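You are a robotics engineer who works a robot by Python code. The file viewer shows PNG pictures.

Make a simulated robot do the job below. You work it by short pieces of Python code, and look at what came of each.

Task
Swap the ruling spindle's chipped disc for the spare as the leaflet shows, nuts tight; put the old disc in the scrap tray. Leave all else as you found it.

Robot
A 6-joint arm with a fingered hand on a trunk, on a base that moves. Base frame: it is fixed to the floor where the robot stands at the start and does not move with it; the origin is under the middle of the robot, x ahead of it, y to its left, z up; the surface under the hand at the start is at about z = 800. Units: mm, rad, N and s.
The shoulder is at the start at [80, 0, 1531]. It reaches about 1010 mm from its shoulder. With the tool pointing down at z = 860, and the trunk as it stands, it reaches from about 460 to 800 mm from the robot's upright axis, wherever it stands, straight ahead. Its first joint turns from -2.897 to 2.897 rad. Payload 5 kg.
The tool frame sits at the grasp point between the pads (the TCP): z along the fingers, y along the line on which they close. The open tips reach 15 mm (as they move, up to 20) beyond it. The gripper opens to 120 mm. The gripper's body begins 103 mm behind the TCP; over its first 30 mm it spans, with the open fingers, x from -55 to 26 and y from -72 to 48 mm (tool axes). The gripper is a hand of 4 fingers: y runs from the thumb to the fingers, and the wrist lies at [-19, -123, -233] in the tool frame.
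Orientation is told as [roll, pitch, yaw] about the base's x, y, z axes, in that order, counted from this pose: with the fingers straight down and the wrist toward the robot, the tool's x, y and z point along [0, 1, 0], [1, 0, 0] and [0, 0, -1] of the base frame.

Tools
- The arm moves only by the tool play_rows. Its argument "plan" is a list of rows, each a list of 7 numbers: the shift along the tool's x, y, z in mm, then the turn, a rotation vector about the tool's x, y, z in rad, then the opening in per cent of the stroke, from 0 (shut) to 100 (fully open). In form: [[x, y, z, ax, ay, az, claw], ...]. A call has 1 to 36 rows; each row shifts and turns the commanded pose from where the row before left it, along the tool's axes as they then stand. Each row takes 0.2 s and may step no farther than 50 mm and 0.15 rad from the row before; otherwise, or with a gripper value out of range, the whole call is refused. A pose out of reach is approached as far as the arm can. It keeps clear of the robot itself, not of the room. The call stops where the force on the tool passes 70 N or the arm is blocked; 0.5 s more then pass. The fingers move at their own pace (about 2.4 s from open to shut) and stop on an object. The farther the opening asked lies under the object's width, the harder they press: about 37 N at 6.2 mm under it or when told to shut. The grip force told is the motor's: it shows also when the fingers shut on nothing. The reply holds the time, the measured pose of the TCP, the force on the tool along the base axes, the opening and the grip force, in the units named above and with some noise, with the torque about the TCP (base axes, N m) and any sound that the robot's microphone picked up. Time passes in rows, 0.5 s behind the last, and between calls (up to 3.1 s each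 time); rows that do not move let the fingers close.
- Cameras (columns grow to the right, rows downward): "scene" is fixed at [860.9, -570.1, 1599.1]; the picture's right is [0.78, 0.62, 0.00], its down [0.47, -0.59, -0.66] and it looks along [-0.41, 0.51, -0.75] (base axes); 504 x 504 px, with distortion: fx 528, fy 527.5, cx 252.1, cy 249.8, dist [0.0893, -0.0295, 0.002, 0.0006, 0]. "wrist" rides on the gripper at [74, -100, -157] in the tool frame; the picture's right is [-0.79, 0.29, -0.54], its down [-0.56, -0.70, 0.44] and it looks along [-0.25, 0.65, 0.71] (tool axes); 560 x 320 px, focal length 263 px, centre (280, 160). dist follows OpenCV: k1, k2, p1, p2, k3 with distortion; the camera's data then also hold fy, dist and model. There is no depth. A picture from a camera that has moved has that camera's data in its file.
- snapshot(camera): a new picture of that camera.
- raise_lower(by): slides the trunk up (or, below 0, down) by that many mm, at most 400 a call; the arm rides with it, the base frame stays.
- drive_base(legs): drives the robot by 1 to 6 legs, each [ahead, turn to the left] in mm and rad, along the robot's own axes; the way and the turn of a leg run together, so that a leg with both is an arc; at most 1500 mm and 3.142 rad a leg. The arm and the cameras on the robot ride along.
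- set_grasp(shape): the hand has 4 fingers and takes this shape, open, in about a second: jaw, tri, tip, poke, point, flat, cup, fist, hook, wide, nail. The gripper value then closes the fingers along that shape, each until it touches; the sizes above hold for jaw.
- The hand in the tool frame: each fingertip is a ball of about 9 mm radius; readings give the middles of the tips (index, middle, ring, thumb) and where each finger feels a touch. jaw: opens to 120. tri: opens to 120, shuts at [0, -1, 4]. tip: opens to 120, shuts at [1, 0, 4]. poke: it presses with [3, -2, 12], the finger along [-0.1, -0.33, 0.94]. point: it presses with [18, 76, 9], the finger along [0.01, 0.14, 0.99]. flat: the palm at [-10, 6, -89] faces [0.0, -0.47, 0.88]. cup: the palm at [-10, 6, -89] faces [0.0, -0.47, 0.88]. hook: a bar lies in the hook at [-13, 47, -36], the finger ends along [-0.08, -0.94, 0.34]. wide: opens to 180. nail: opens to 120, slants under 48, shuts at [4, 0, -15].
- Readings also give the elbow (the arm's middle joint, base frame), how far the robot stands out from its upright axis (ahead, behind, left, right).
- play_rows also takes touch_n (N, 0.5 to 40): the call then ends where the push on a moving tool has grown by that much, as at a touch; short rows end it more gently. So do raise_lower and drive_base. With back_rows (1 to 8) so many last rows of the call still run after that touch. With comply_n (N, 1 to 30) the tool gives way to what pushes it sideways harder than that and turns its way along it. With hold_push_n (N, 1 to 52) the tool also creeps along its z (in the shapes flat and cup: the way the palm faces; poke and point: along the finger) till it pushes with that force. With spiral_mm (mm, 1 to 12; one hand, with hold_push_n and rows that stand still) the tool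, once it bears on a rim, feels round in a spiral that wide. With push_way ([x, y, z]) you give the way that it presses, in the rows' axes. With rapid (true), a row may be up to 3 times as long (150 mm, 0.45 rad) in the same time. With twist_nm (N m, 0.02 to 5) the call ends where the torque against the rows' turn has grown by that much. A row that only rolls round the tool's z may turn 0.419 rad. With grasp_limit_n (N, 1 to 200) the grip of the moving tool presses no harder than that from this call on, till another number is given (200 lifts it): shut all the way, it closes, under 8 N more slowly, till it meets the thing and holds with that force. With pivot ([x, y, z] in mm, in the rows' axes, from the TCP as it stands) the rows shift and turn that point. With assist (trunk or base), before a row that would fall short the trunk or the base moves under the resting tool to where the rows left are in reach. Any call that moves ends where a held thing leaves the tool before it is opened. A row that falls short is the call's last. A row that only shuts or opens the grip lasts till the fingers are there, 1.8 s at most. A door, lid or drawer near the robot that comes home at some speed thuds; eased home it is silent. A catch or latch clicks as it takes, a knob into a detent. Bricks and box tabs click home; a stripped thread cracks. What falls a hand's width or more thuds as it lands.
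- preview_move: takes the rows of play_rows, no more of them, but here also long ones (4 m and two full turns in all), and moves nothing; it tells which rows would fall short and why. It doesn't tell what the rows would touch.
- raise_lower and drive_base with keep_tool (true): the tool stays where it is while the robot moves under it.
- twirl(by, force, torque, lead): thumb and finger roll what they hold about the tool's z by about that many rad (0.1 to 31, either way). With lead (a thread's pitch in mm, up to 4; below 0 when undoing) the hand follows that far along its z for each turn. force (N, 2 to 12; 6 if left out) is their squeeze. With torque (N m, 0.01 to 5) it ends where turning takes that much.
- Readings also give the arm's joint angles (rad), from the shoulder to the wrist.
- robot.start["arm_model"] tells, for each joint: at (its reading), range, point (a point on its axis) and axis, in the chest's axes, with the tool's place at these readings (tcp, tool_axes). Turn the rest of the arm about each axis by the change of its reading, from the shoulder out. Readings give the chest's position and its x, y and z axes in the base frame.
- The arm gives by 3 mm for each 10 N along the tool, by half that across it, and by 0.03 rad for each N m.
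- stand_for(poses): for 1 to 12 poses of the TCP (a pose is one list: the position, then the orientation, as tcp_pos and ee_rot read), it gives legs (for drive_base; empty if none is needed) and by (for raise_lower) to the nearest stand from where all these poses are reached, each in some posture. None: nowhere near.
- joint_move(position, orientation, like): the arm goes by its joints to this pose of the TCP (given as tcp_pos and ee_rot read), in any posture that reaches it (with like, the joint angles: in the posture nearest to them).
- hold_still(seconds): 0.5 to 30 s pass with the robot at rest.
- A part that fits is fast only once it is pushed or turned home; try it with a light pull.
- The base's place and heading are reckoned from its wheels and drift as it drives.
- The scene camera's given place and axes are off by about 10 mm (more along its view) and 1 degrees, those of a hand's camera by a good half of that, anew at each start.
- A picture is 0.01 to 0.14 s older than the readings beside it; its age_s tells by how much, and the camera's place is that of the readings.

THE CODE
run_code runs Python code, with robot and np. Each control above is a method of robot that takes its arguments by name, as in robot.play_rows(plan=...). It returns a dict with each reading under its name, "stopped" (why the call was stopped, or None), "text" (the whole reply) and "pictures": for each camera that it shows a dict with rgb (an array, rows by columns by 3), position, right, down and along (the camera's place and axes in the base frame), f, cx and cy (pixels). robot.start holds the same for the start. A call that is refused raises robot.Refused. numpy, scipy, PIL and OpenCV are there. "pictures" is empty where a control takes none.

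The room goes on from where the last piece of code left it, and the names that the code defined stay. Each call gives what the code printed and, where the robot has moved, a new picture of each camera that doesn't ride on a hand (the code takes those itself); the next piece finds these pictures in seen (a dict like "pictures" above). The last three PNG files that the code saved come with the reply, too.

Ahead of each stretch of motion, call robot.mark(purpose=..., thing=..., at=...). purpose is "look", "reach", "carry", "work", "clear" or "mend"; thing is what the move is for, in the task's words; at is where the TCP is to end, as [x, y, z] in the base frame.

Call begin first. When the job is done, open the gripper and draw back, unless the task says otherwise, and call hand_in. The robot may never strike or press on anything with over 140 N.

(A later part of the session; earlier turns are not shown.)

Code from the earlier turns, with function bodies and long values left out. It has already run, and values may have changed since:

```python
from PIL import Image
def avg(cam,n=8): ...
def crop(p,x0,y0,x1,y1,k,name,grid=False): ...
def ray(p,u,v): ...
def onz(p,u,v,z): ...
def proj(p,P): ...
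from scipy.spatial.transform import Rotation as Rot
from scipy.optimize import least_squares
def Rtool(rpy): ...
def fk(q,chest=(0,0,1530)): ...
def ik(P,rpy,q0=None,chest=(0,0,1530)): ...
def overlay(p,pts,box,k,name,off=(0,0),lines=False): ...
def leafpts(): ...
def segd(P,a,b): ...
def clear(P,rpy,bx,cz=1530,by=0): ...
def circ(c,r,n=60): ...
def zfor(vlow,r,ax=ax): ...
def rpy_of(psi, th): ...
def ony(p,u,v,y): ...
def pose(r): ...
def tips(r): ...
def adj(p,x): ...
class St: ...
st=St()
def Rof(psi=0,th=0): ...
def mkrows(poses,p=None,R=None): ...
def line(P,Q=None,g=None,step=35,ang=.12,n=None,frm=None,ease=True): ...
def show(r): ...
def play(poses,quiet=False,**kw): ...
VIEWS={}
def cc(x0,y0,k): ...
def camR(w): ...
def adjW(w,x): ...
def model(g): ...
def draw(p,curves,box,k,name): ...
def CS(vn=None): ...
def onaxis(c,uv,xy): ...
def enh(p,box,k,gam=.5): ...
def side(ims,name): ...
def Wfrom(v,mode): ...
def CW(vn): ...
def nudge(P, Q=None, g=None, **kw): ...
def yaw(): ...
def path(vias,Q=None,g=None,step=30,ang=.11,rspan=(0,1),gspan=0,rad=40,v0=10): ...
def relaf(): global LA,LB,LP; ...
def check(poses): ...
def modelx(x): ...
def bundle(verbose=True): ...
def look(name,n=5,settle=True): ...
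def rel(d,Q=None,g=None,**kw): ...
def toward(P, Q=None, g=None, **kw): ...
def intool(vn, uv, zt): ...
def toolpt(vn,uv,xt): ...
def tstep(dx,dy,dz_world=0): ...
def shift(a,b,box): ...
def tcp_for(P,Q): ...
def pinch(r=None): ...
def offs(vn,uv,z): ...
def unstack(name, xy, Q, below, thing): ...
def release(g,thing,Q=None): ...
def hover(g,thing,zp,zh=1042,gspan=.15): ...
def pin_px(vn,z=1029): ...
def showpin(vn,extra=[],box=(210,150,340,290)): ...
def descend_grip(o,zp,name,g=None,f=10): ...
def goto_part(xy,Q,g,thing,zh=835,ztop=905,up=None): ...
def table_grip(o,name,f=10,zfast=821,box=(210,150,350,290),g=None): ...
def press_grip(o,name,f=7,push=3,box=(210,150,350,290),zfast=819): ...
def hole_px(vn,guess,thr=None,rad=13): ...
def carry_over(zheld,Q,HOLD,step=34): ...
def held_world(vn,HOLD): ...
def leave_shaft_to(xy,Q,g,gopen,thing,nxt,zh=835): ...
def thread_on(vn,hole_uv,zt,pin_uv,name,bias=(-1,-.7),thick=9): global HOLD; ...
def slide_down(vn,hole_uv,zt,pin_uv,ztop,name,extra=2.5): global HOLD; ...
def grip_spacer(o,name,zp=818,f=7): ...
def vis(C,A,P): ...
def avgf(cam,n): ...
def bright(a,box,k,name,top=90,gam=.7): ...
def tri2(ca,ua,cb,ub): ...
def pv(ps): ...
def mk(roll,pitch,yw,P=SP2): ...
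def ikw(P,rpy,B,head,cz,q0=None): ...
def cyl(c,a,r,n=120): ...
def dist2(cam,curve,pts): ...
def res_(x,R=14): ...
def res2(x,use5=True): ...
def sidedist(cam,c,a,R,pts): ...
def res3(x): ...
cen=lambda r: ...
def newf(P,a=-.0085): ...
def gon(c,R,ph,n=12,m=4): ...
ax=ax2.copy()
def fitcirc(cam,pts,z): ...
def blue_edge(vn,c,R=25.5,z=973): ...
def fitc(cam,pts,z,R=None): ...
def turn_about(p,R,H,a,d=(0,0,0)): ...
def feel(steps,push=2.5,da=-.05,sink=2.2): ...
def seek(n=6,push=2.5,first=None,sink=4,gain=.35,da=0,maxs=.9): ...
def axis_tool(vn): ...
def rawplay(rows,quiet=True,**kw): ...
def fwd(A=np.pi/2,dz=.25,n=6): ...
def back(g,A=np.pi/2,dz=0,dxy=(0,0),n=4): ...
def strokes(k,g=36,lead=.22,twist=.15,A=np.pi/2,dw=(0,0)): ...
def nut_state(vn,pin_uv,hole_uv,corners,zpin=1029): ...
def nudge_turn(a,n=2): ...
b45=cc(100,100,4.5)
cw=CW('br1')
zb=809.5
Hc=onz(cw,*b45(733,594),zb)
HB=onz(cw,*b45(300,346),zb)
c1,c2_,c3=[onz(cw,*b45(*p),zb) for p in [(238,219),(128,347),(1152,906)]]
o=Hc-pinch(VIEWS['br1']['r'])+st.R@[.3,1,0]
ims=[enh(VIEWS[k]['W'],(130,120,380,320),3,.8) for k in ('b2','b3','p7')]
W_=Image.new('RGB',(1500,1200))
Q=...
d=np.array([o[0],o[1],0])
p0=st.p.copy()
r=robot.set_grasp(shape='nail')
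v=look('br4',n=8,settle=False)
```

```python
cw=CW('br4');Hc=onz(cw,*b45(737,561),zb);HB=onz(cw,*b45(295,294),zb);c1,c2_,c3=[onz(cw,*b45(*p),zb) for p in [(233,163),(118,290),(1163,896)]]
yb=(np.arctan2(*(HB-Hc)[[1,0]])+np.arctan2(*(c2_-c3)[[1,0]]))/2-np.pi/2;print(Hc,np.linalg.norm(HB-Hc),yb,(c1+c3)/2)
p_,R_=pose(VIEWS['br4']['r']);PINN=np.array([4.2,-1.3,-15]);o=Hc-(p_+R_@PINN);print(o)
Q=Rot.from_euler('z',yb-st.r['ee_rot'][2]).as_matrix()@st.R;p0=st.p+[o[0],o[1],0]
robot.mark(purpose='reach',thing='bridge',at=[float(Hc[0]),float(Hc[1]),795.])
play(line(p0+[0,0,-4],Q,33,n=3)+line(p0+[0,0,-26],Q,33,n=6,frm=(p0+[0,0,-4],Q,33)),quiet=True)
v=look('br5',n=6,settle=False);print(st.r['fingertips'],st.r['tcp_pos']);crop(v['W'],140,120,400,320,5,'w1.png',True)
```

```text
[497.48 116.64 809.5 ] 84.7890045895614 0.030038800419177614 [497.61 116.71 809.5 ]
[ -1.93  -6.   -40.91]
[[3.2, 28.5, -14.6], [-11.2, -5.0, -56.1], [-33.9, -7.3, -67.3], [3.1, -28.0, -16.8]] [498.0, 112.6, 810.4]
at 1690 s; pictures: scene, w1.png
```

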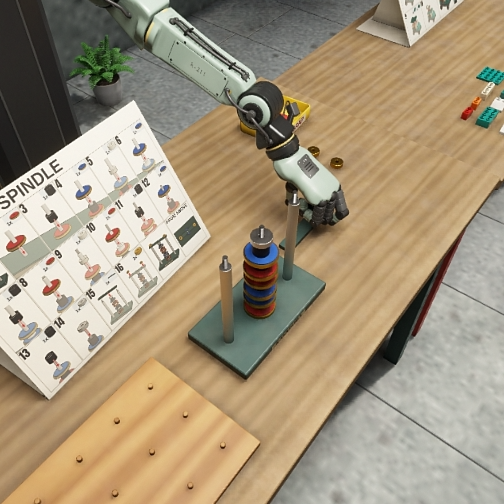

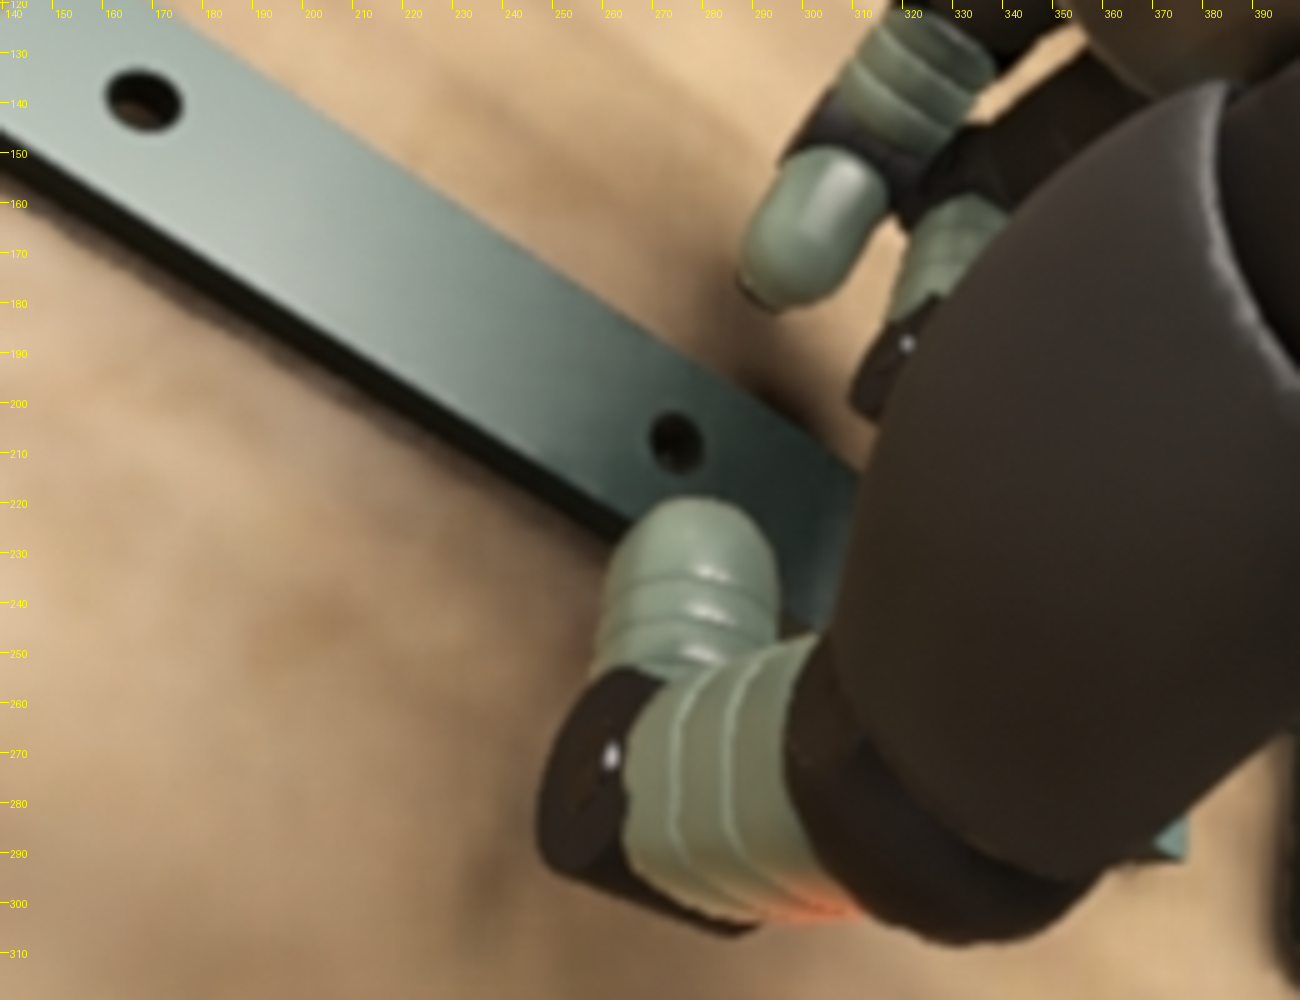

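```python
b5=cc(140,120,5);p_,R_=pose(st.r);Hc=onz(CW('br5'),*b5(677,443),zb);o=Hc-(p_+R_@PINN);print(o)
p0=st.p+[o[0],o[1],0]
play(line(p0+[0,0,-10],n=2),quiet=True);pc=st.p.copy();Rc=st.R.copy()
r=play(rel([0,0,-10],step=1.5),touch_n=1.5)
r=play([(st.p,st.R,st.g)]*2+[(st.p,st.R,0)]*6,grasp_limit_n=7,hold_push_n=4);print(r['fingertips'])
st.p=np.r_[pc[:2],st.p[2]];st.R=Rc
v=look('br6',n=4,settle=False);crop(v['W'],140,100,400,300,5,'w1.png',True)
robot.mark(purpose='carry',thing='bridge',at=[*map(float,ax),1012.])
if 17<st.r['gripper_width']<28:
    r=play(rel([0,0,12],step=3));print(r['fingertips'])
    v=look('br7',n=6,settle=False);crop(v['W'],140,100,400,300,5,'w2.png',True)
```

```text
[  0.28  -0.18 -15.91]
stop: stopped in row 6: the force on the tool changed by as much as was asked; the commanded pose now lies on the row's line, as far along as the tool got | tcp [496.9, 113.4, 795.7] [0.003, -0.002, 0.028] F [-0.6, -0.1, 0.8] T [0.0, 0.0, -0.01] w 39.5 gf 0.0 tips [3.6, 29.1, -15.2] [2.6, -29.6, -16.9] chest [-225.4, 3.7, 1552.5]
   > touch: [[7.7, 23.4, -5.7], -, -, -]
   > joints allow a turn about the tool's z of: [0.0, 0.0]
   > stopped in row 6: the force on the tool changed by as much as was asked; the commanded pose now lies on the row's line, as far along as the tool got
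   meas-cmd [0. 0. 0.] [0. 0. 0.]
stop: None | tcp [497.9, 113.4, 793.5] [0.005, -0.004, 0.03] F [-2.3, -0.8, 5.3] T [0.03, -0.05, 0.04] w 23.7 gf 6.9 tips [3.7, 19.5, -15.2] [2.6, -24.2, -17.6] chest [-225.9, 2.6, 1552.7]
   > mean force: [0.03, -0.5, 3.36]
   > touch: [[4.2, 11.7, -10.6], -, -, [2.2, -16.8, -14.9]]
   > joints allow a turn about the tool's z of: [0.0, 0.0]
   meas-cmd [0. 0. 0.] [0. 0. 0.]
[[3.7, 19.5, -15.2], [-11.6, -5.0, -66.2], [-33.0, -6.5, -74.1], [2.6, -24.2, -17.6]]
stop: None | tcp [497.8, 113.7, 803.7] [0.003, 0.0, 0.028] F [-0.8, -1.3, -0.6] T [-0.02, 0.01, 0.03] w 22.8 gf 7.2 tips [3.7, 19.5, -15.2] [2.6, -24.2, -17.6] chest [-225.0, 3.8, 1553.0]
   > touch: [[4.3, 13.3, -15.3], -, -, [3.8, -15.3, -16.1]]
   > joints allow a turn about the tool's z of: [0.349, 0.0]
   meas-cmd [-0.75  0.58 -1.8 ] [ 1.06 -1.97 -2.04]
[[3.7, 19.5, -15.2], [-11.4, -1.3, -69.6], [-33.3, -4.9, -78.2], [2.6, -24.2, -17.6]]
at 1696 s; pictures: scene, w1.png, w2.png
```

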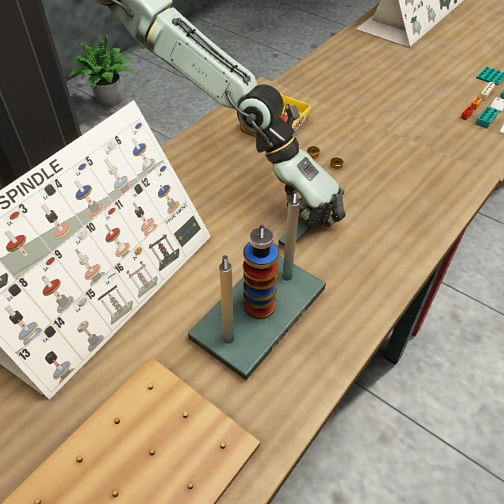

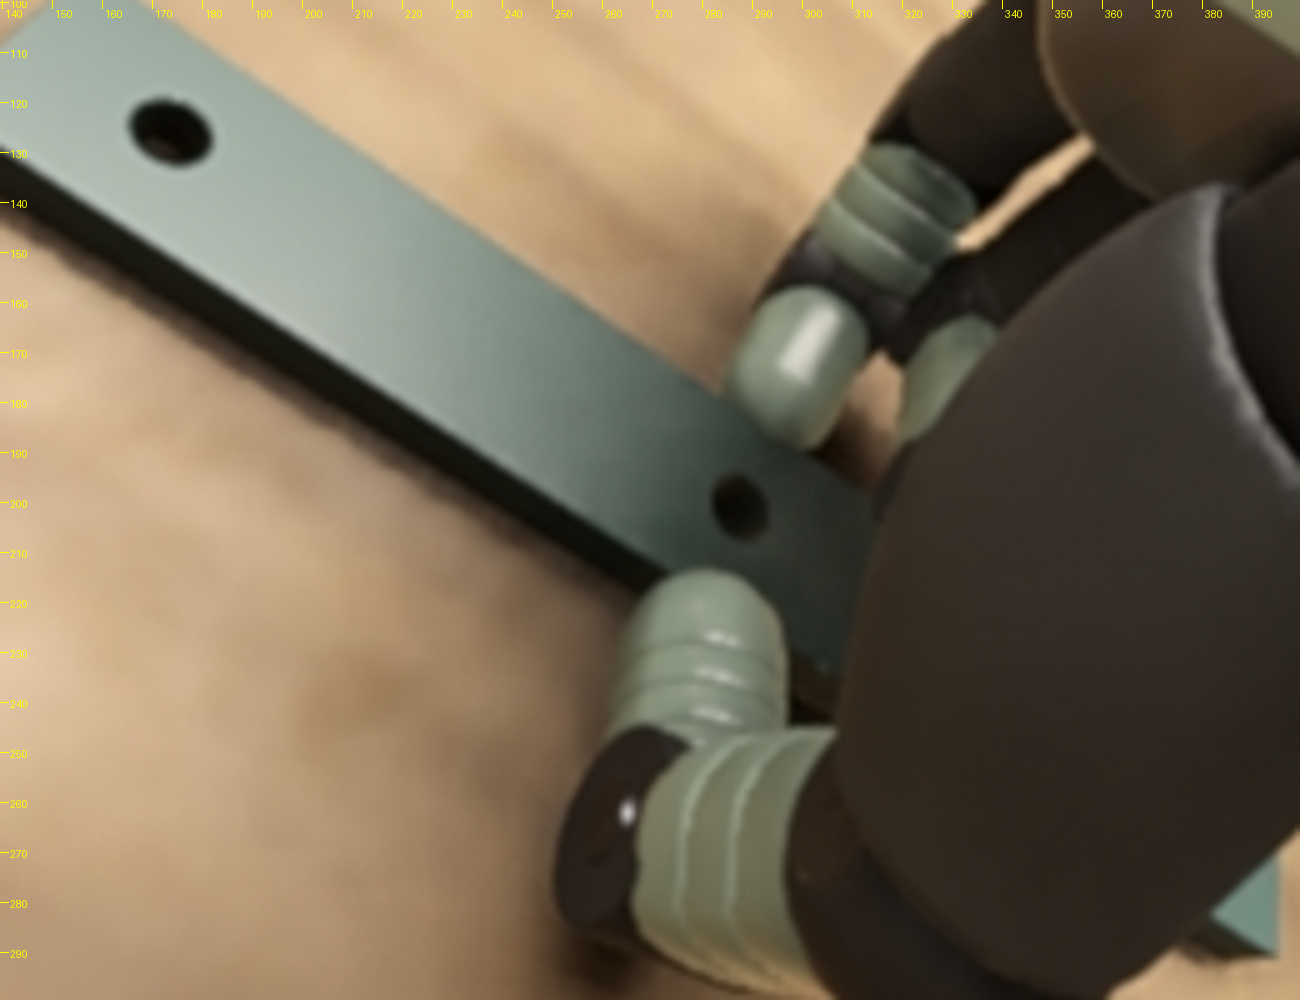

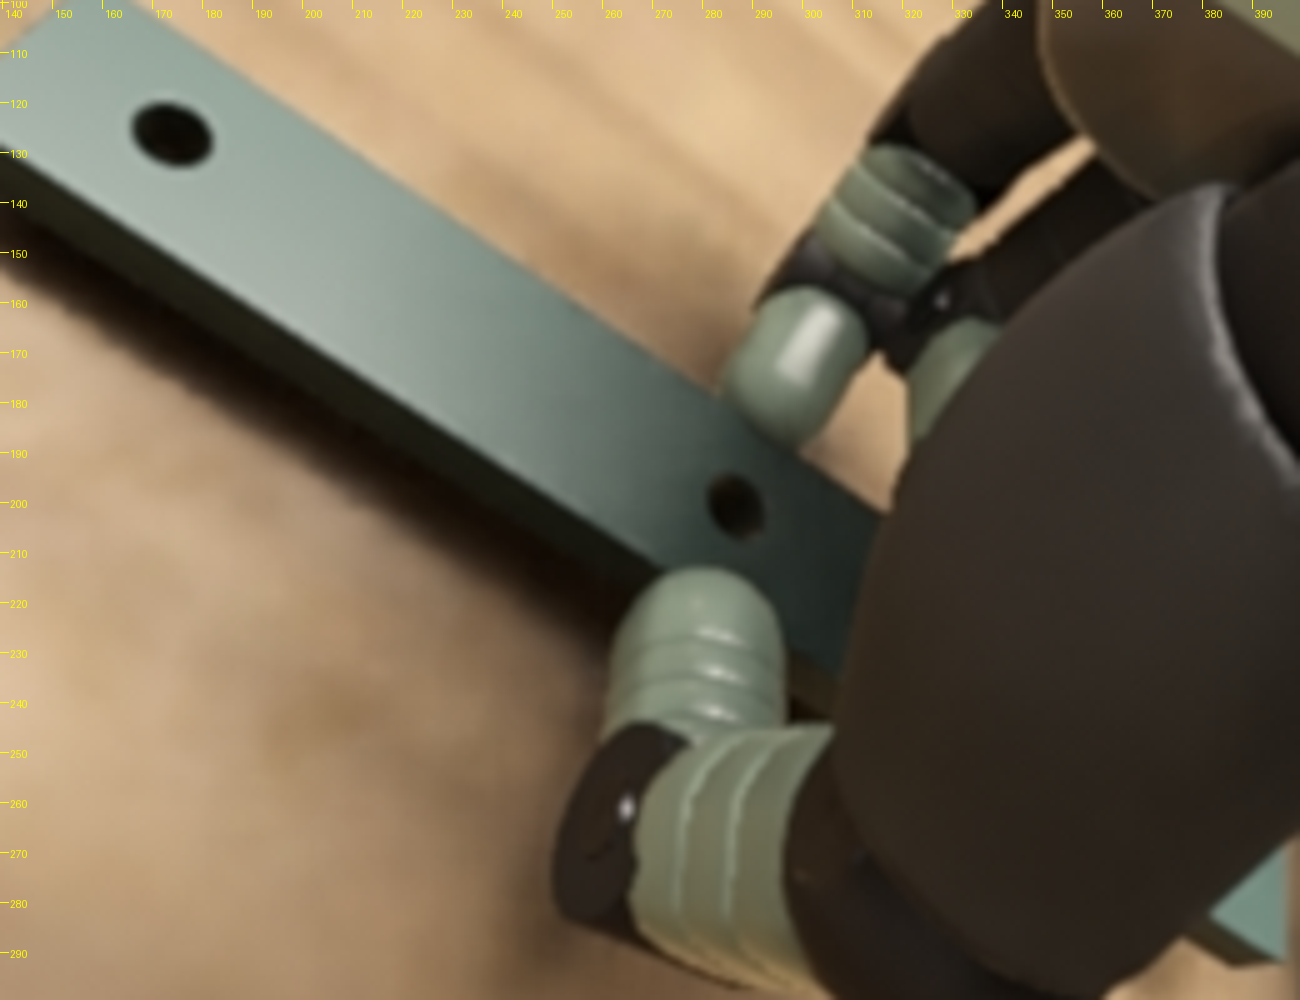

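```python
v=look('br8',n=3,settle=False);print(hole_px('br7',(174,126.5)),hole_px('br8',(174,126.5)))
HOLD=intool('br7',(286.6,200.7),-16.5);print(HOLD)
Q=Rof(-.0085,0);T=np.array([*ax,1086.])-Q@HOLD
ps=path([[st.p[0],st.p[1],T[2]+4],T],Q,0,step=22,rspan=(.3,.9),rad=[45],v0=4)
print(np.array([p[0] for p in ps])[8:].round())
if check(ps):
    r=play(ps);print(r['fingertips'])
    v=look('br9',n=10,settle=False);crop(v['W'],110,90,410,320,4.5,'w1.png',True);crop(v['S'],195,140,335,290,7,'s1.png',True)
```

```text
((174.00782772904483, 126.50819322612085), 171.0) ((174.01346762896645, 126.5125236007065), 171.03125)
[  5.13  -2.34 -16.5 ]
[[ 499.  113.  977.]
 [ 499.  113.  998.]
 [ 499.  113. 1020.]
 [ 499.  112. 1041.]
 [ 501.  103. 1061.]
 [ 504.   85. 1071.]
 [ 509.   64. 1073.]
 [ 513.   43. 1072.]
 [ 518.   22. 1072.]
 [ 522.    1. 1072.]
 [ 526.  -20. 1071.]
 [ 531.  -41. 1071.]
 [ 535.  -62. 1071.]
 [ 540.  -83. 1070.]
 [ 544. -104. 1070.]
 [ 548. -124. 1070.]
 [ 551. -137. 1070.]
 [ 552. -144. 1070.]]
26 rows; leaflet clearance 132 ik 0.0 every row is in reach
stop: None | tcp [553.1, -144.3, 1067.2] [0.0, -0.005, -0.006] F [0.7, -0.3, -2.0] T [-0.01, -0.01, -0.02] w 21.7 gf 6.9 tips [3.7, 19.5, -15.2] [3.4, -23.0, -16.2] chest [-224.7, 3.4, 1553.0]
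   > touch: [[2.4, 12.0, -13.0], -, -, [2.6, -16.3, -13.8]]
   > joints allow a turn about the tool's z of: [1.745, -1.047]
   meas-cmd [ 0.6  -0.15 -2.3 ] [-0.04 -5.    2.5 ]
[[3.7, 19.5, -15.2], [-11.4, -1.3, -69.6], [-33.3, -4.9, -78.2], [3.4, -23.0, -16.2]]
at 1701 s; pictures: scene, w1.png, s1.png
```

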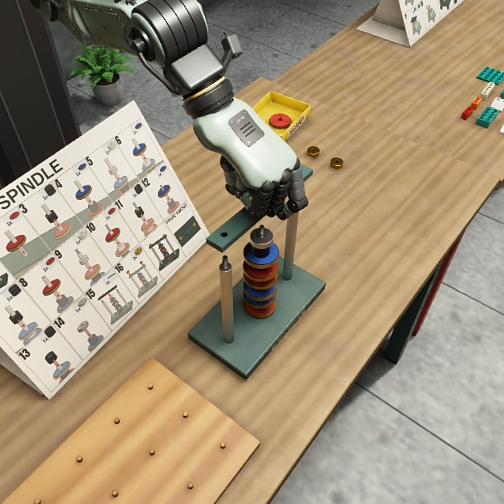

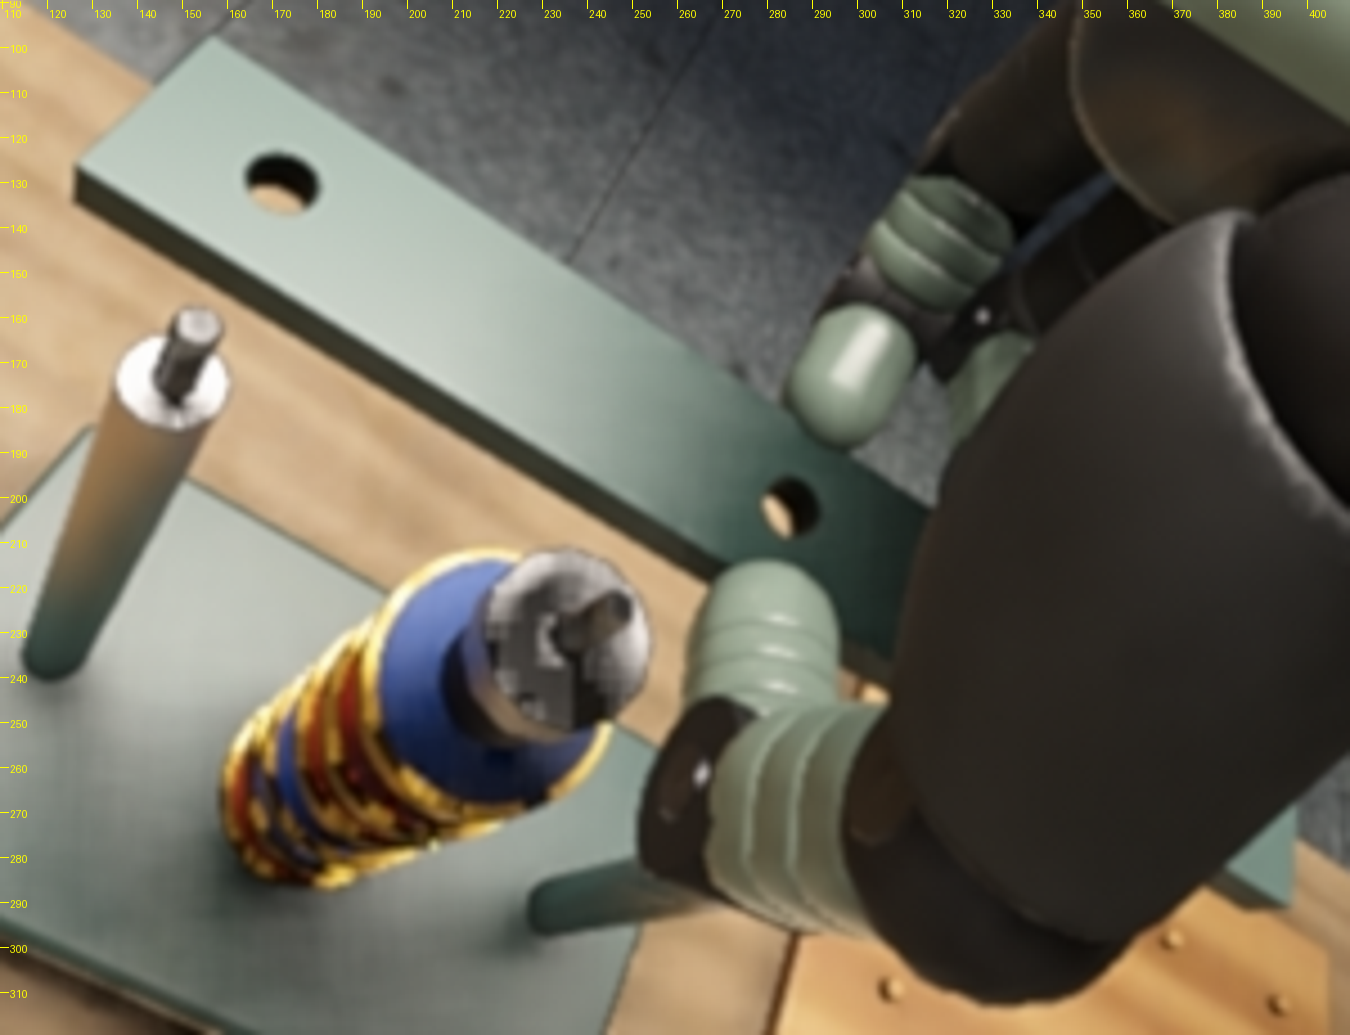

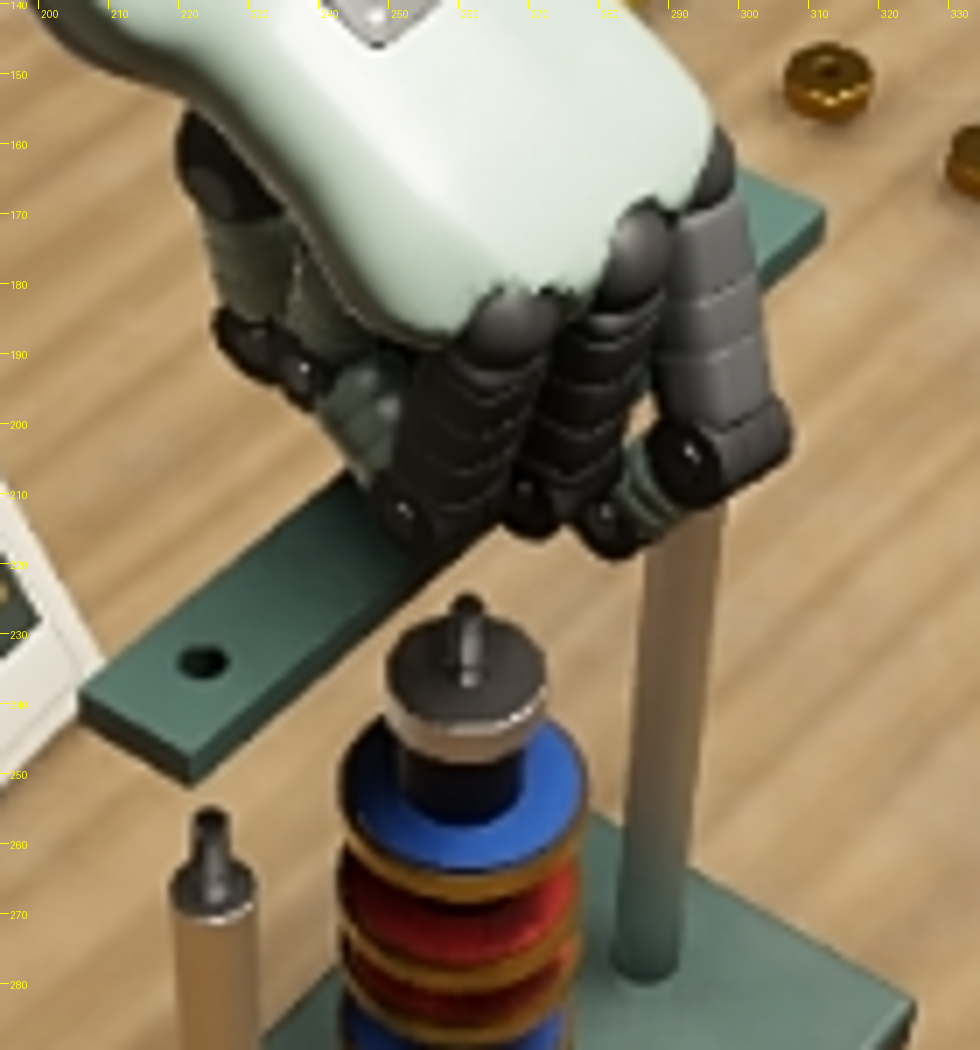

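```python
w45=cc(110,90,4.5);s7=cc(195,140,7)
cw=CW('br9');cs=CS('br9')
sBw=onz(cw,*w45(197,323),1038);pinw=onz(cw,*w45(617,604),1029);print('wrist: studB',sBw,'pin',pinw,np.linalg.norm((sBw-pinw)[:2]),np.arctan2(*(sBw-pinw)[[1,0]])-np.pi/2)
g=CS('g1');sAs=onz(cs,*s7(210,818),1038);pins=onz(cs,261.4,226.0,1029);sBs=onz(g,*cc(130,110,5)(825,408),1038);print('scene',sAs,pins,sBs,np.arctan2(*(sBs-sAs)[[1,0]])-np.pi/2)
BM=dict(hB=(0,84.6,0),hC=(0,0,0),hA=(0,-84.6,0),pp=(13.8,104.3,0),mp=(-13.8,104.3,0),mpb=(-13.8,104.3,-8),mm=(-13.8,-104.3,0),pm=(13.8,-104.3,0),pmb=(13.8,-104.3,-8))
def fit_bridge(vn,obsW,obsS,off,x0):
    """pose in the odometry frame; off=(dx,dy,dyaw) takes it to the scene camera's frame"""
    cw=CW(vn);cs=CS(vn);Rz=Rot.from_euler('z',off[2]).as_matrix();c0=np.r_[ax,0]
    def pts(x,keys): return x[:3]+np.array([BM[k] for k in keys],float)@Rot.from_rotvec(x[3:6]).as_matrix().T
    def f(x):
        a=(np.atleast_2d(proj(cw,pts(x,obsW)))-np.array(list(obsW.values()))).ravel()
        b=(np.atleast_2d(proj(cs,(pts(x,obsS)-c0)@Rz.T+c0+[off[0],off[1],0]))-np.array(list(obsS.values()))).ravel()*1.5
        return np.r_[a,b]
    s=least_squares(f,x0);print('res',s.fun.round(1));return s.x,pts(s.x,['hA','hC','hB'])
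obsW=dict(hB=w45(282,182),hC=w45(791,507),pp=w45(215,35),mp=w45(76,165),mpb=w45(75,203),mm=w45(1291,905))
obsS=dict(hA=s7(203,662),mm=s7(78,690),pm=s7(191,765),pmb=s7(190,788),pp=s7(826,210))
yW=np.arctan2(*(sBw-pinw)[[1,0]])-np.pi/2;yS=np.arctan2(*(sBs-sAs)[[1,0]])-np.pi/2
for dyaw in (yS-yW,.0085):
    off=(*(pins-pinw)[:2],dyaw);xb,Hs=fit_bridge('br9',obsW,obsS,off,[*ax,1082,0,0,0]);print(off,xb[:3],xb[3:]*1000);print(Hs)
```

```text
wrist: studB [ 548.92  -53.43 1038.  ] pin [ 549.06 -137.32 1029.  ] 83.89564888047666 0.001655318984195464
scene [ 550.18 -215.94 1038.  ] [ 550.06 -131.66 1029.  ] [ 550.17  -48.02 1038.  ] 1.374540476839492e-05
res [ 0.1  0.1  0.7 -1.  -1.   0.2 -0.3  0.3 -0.6 -0.9  0.4 -0.8 -0.7  1.3 -1.   1.  -1.  -1.3 -0.3  0.4  0.6  0.6]
(np.float64(0.9932292447726923), np.float64(5.660722708344451), np.float64(-0.0016415735794270692)) [ 551.8  -139.94 1081.29] [-44.77 -59.39  -6.95]
[[ 551.1  -224.45 1085.06]
 [ 551.8  -139.94 1081.29]
 [ 552.5   -55.42 1077.53]]
res [ 0.1  0.1  0.4 -0.8 -0.8  0.3 -0.2  0.1 -0.4 -1.   0.5  0.  -0.4  1.3 -0.7  1.  -0.5 -1.4  0.2  0.4  0.1  0.6]
(np.float64(0.9932292447726923), np.float64(5.660722708344451), 0.0085) [ 551.64 -139.85 1081.19] [-48.08 -57.78 -11.82]
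[[ 550.52 -224.35 1085.22]
 [ 551.64 -139.85 1081.19]
 [ 552.75  -55.36 1077.16]]
at 1701 s; pictures: none, as the robot has not moved
```

```python
crop(VIEWS['br6']['W'],110,90,410,320,4.5,'w1.png',True);crop(VIEWS['b2']['S'],195,140,335,290,7,'s1.png',True);crop(VIEWS['b2']['W'],110,90,410,320,4.5,'w2.png',True)
```

```text
at 1701 s; pictures: w1.png, s1.png, w2.png
```

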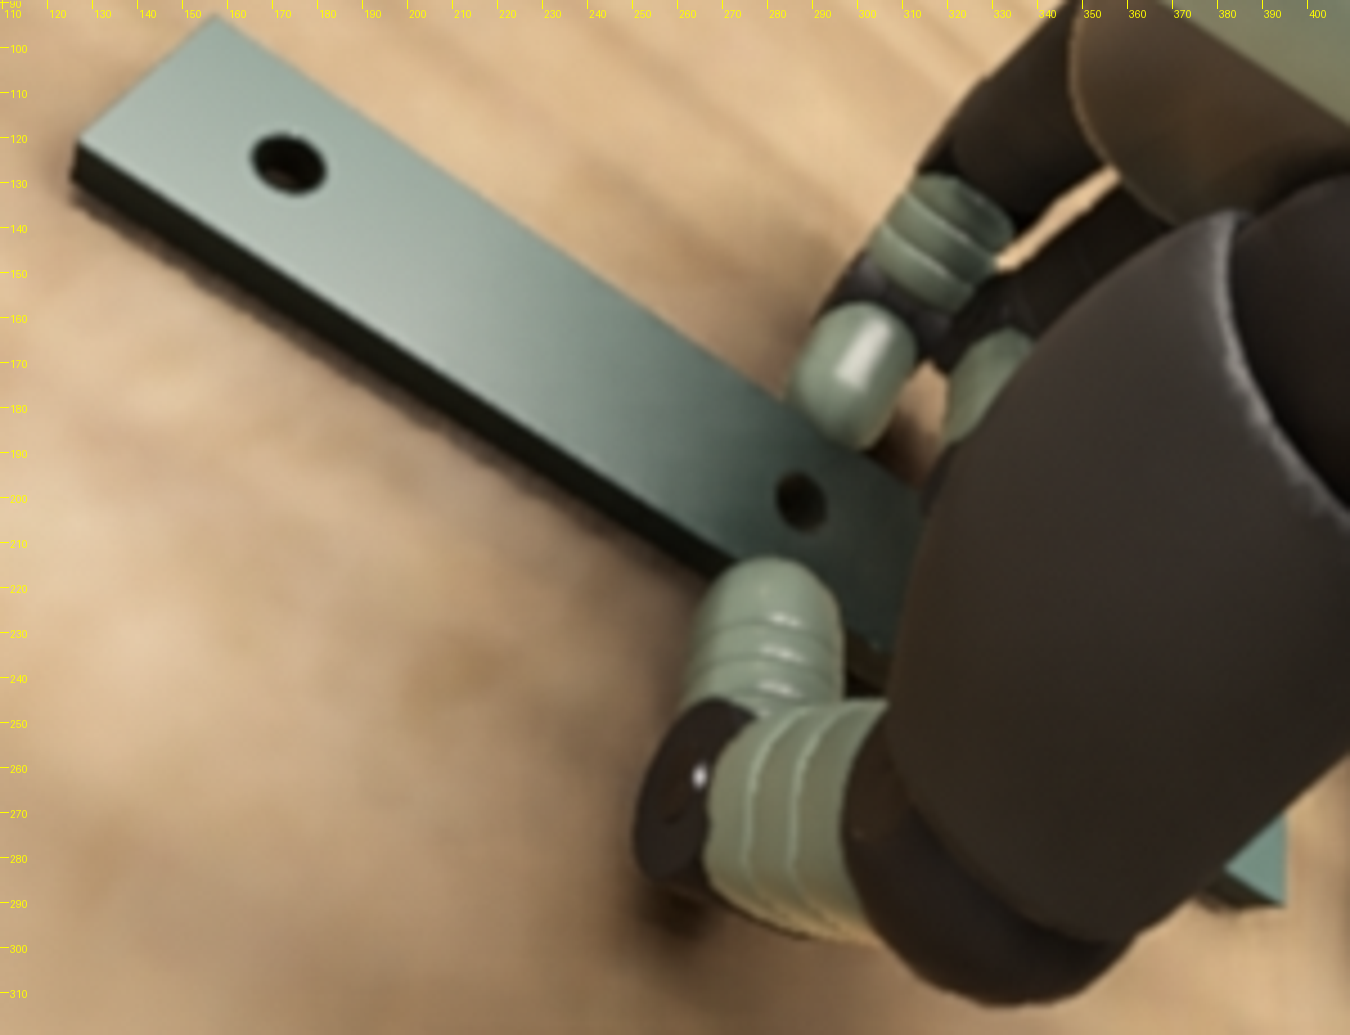

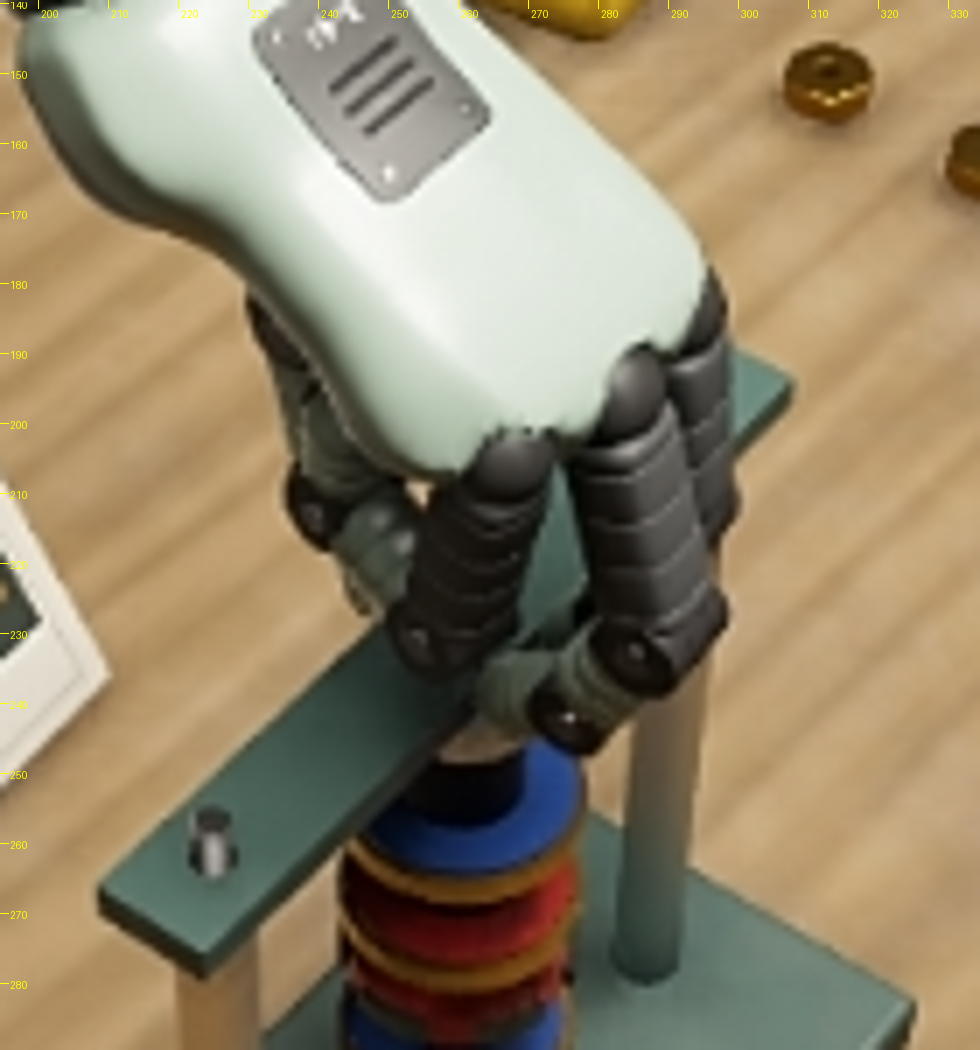

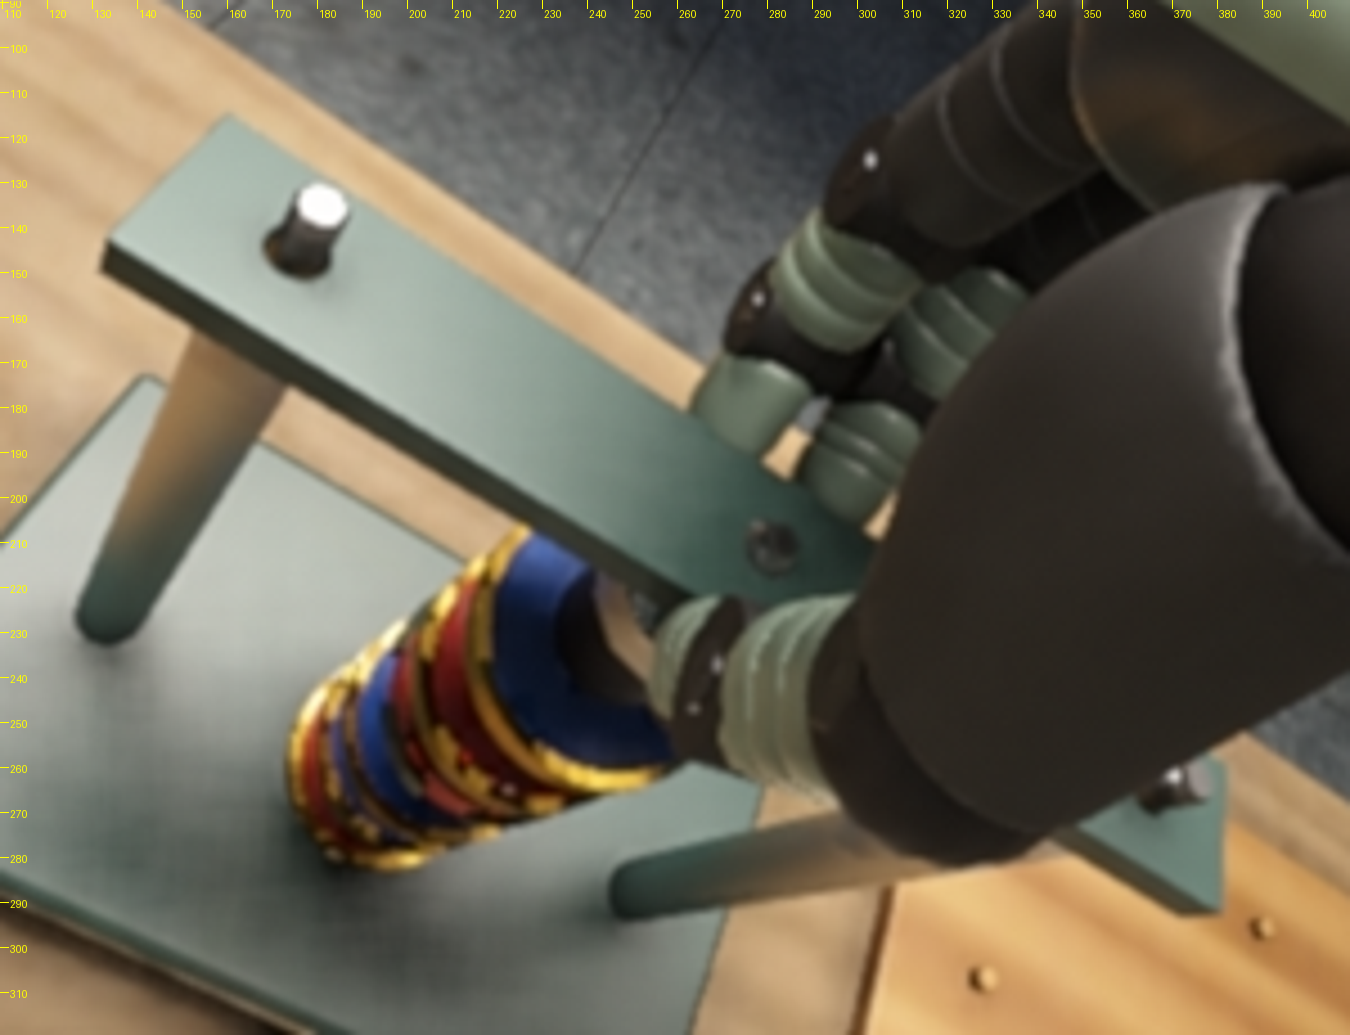

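```python
c6_=CW('br6');o6=dict(hB=w45(289,164),hC=w45(802,502),pp=w45(215,13),mp=w45(77,140),mm=w45(1286,906))
from scipy.optimize import brentq
HS=84.1
z6=brentq(lambda z:np.linalg.norm(onz(c6_,*o6['hB'],z)-onz(c6_,*o6['hC'],z))-HS,795,825);P6={k:onz(c6_,*u,z6) for k,u in o6.items()}
a6=np.arctan2(*(P6['hB']-P6['hC'])[[1,0]])-np.pi/2;R6=Rot.from_euler('z',-a6).as_matrix();MW={k:R6@(p-P6['hC']) for k,p in P6.items()};print(z6,a6,MW)
cb=CS('b2');o2=dict(hA=s7(213,856),mm=s7(97,888),pm=s7(205,955),pp=s7(793,383));MS={k:onz(cb,*u,1027.5)-[550.1,-131.7,1027.5] for k,u in o2.items()};print(MS)
print('wrist b2',{k:onz(CW('b2'),*w45(*u),1027.5) for k,u in dict(hB=(298,251),hC=(773,546),pp=(230,113),mp=(107,236),mm=(1222,910)).items()},onz(CW('b2'),*w45(322,205),1038))
def fit_bridge2(vn,obsW,obsS,off,x0,wS=1.5):
    cw=CW(vn);cs=CS(vn);Rz=Rot.from_euler('z',off[2]).as_matrix();c0=np.r_[ax,0]
    def pts(x,M_,keys): return x[:3]+np.array([M_[k] for k in keys],float)@Rot.from_rotvec(x[3:6]).as_matrix().T
    def f(x):
        a=(np.atleast_2d(proj(cw,pts(x,MW,obsW)))-np.array(list(obsW.values()))).ravel()
        b=(np.atleast_2d(proj(cs,(pts(x,MS,obsS)-c0)@Rz.T+c0+[off[0],off[1],0]))-np.array(list(obsS.values()))).ravel()*wS
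        return np.r_[a,b]
    s=least_squares(f,x0);print('res',s.fun.round(1));return s.x,pts(s.x,dict(a=(0,-HS,0),c=(0,0,0),b=(0,HS,0)),'acb')
obsW.pop('mpb',0);obsS.pop('pmb',0)
for wS in (0.001,1.5):
  for dyaw in (yS-yW,.0085):
    off=(*(pins-pinw)[:2],dyaw);xb,Hs=fit_bridge2('br9',obsW,obsS,off,[*ax,1082,0,0,0],wS);print(wS,dyaw,xb[:3],xb[3:]*1000,'B-stud',(Hs[2]-sBw)[:2],'C-pin',(Hs[1]-pinw)[:2])
```

```text
810.860708192015 0.02921013628190483 {'hB': array([ 0. , 84.1,  0. ]), 'hC': array([0., 0., 0.]), 'pp': array([ 13.79, 103.68,   0.  ]), 'mp': array([-13.83, 103.42,   0.  ]), 'mm': array([ -13.83, -103.03,    0.  ])}
{'hA': array([  0.91, -84.83,   0.  ]), 'mm': array([ -11.75, -105.23,    0.  ]), 'pm': array([  15.7 , -104.95,    0.  ]), 'pp': array([ 14.44, 100.46,   0.  ])}
wrist b2 {'hB': array([ 547.45,  -49.31, 1027.5 ]), 'hC': array([ 549.16, -132.96, 1027.5 ]), 'pp': array([ 560.7 ,  -30.07, 1027.5 ]), 'mp': array([ 533.81,  -30.07, 1027.5 ]), 'mm': array([ 536.69, -235.53, 1027.5 ])} [ 548.99  -49.09 1038.  ]
res [ 0.2 -0.   0.4 -0.6 -0.6  0.2  0.2  0.  -0.2  0.4 -0.   0.  -0.   0.  -0.  -0.  -0.   0. ]
0.001 -0.0016415735794270692 [ 550.89 -139.51 1082.01] [-45.37 -43.04 -14.17] B-stud [ 3.24 -2.08] C-pin [ 1.83 -2.19]
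res [ 0.2 -0.   0.4 -0.6 -0.6  0.2  0.2  0.  -0.2  0.4 -0.   0.  -0.   0.   0.  -0.  -0.   0. ]
0.001 0.0085 [ 550.89 -139.51 1082.01] [-45.37 -43.04 -14.17] B-stud [ 3.24 -2.08] C-pin [ 1.83 -2.19]
res [ 0.1 -0.4  0.7 -0.8 -1.  -0.2 -0.2 -0.4 -0.2 -0.4 -0.7  0.5 -0.6  1.  -0.4 -0.9 -1.2  1.3]
1.5 -0.0016415735794270692 [ 550.92 -139.47 1082.39] [-40.25 -31.78  -9.52] B-stud [ 2.85 -2.01] C-pin [ 1.86 -2.14]
res [ 0.1 -0.4  0.4 -0.8 -0.7 -0.2 -0.1 -0.5 -0.1  0.3 -0.3  0.5 -0.2  1.   0.1 -1.1 -1.7  1.3]
1.5 0.0085 [ 550.82 -139.38 1082.29] [-44.01 -35.35 -14.22] B-stud [ 3.16 -1.94] C-pin [ 1.76 -2.05]
at 1701 s; pictures: none, as the robot has not moved
```

```python
MS={k:onz(cb,*u,1025.2)-[550.1,-131.7,1025.2] for k,u in o2.items()};print(MS)
off=(*(pins-pinw)[:2],.003);xb,Hs=fit_bridge2('br9',obsW,obsS,off,[*ax,1082,0,0,0]);print(xb[:3],xb[3:]*1000,'B-stud',(Hs[2]-sBw)[:2],'C-pin',(Hs[1]-pinw)[:2])
pm_,Rm_=pose(VIEWS['br9']['r'])
def move_bridge(xb,pm_,target,rv_target):
    """commanded pose that takes the fitted bridge pose xb (seen at TCP reading pm_) to the target"""
    dR=Rot.from_rotvec(rv_target).as_matrix()@Rot.from_rotvec(xb[3:6]).as_matrix().T
    arm=xb[:3]-pm_;return st.p+(np.array(target)-xb[:3])+arm-dR@arm,dR@st.R
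P_,Q_=move_bridge(xb,pm_,[pinw[0]+.3,pinw[1]-.2,1051],[-.015,0,yW*.5]);print(P_-st.p)
ps=line(P_+[0,0,14],Q_,0,n=3);ps+=line(P_,Q_,0,n=3,frm=ps[-1])
r=play(ps);print(r['fingertips'])
v=look('br10',n=10,settle=False);crop(v['W'],110,90,410,320,4.5,'w1.png',True);crop(v['S'],195,140,335,290,7,'s1.png',True)
```

```text
{'hA': array([ -0.37, -83.41,   0.  ]), 'mm': array([ -13.08, -103.89,    0.  ]), 'pm': array([  14.47, -103.61,    0.  ]), 'pp': array([ 13.21, 102.64,   0.  ])}
res [ 0.4 -0.1  0.3 -0.6 -0.7  0.5  0.4 -0.6 -0.7 -0.3 -0.4  0.1 -0.3  0.3 -0.  -1.  -1.3  0.4]
[ 551.13 -139.62 1081.67] [-37.59  -3.09 -11.3 ] B-stud [ 3.16 -2.16] C-pin [ 2.06 -2.3 ]
[ -1.76   2.45 -30.77]
stop: None | tcp [550.7, -142.0, 1035.9] [0.024, 0.005, 0.006] F [-0.2, 0.0, -0.9] T [-0.05, 0.01, 0.0] w 22.4 gf 6.8 tips [3.7, 19.5, -15.2] [3.4, -23.0, -16.2] chest [-224.8, 3.7, 1553.0]
   > touch: [[3.4, 11.6, -13.3], -, -, [2.4, -16.6, -15.2]]
   > joints allow a turn about the tool's z of: [1.571, -0.873]
   meas-cmd [-0.04 -0.3  -2.83] [1.41 1.76 2.35]
[[3.7, 19.5, -15.2], [-11.4, -1.3, -69.6], [-33.3, -4.9, -78.2], [3.4, -23.0, -16.2]]
at 1703 s; pictures: scene, w1.png, s1.png
```

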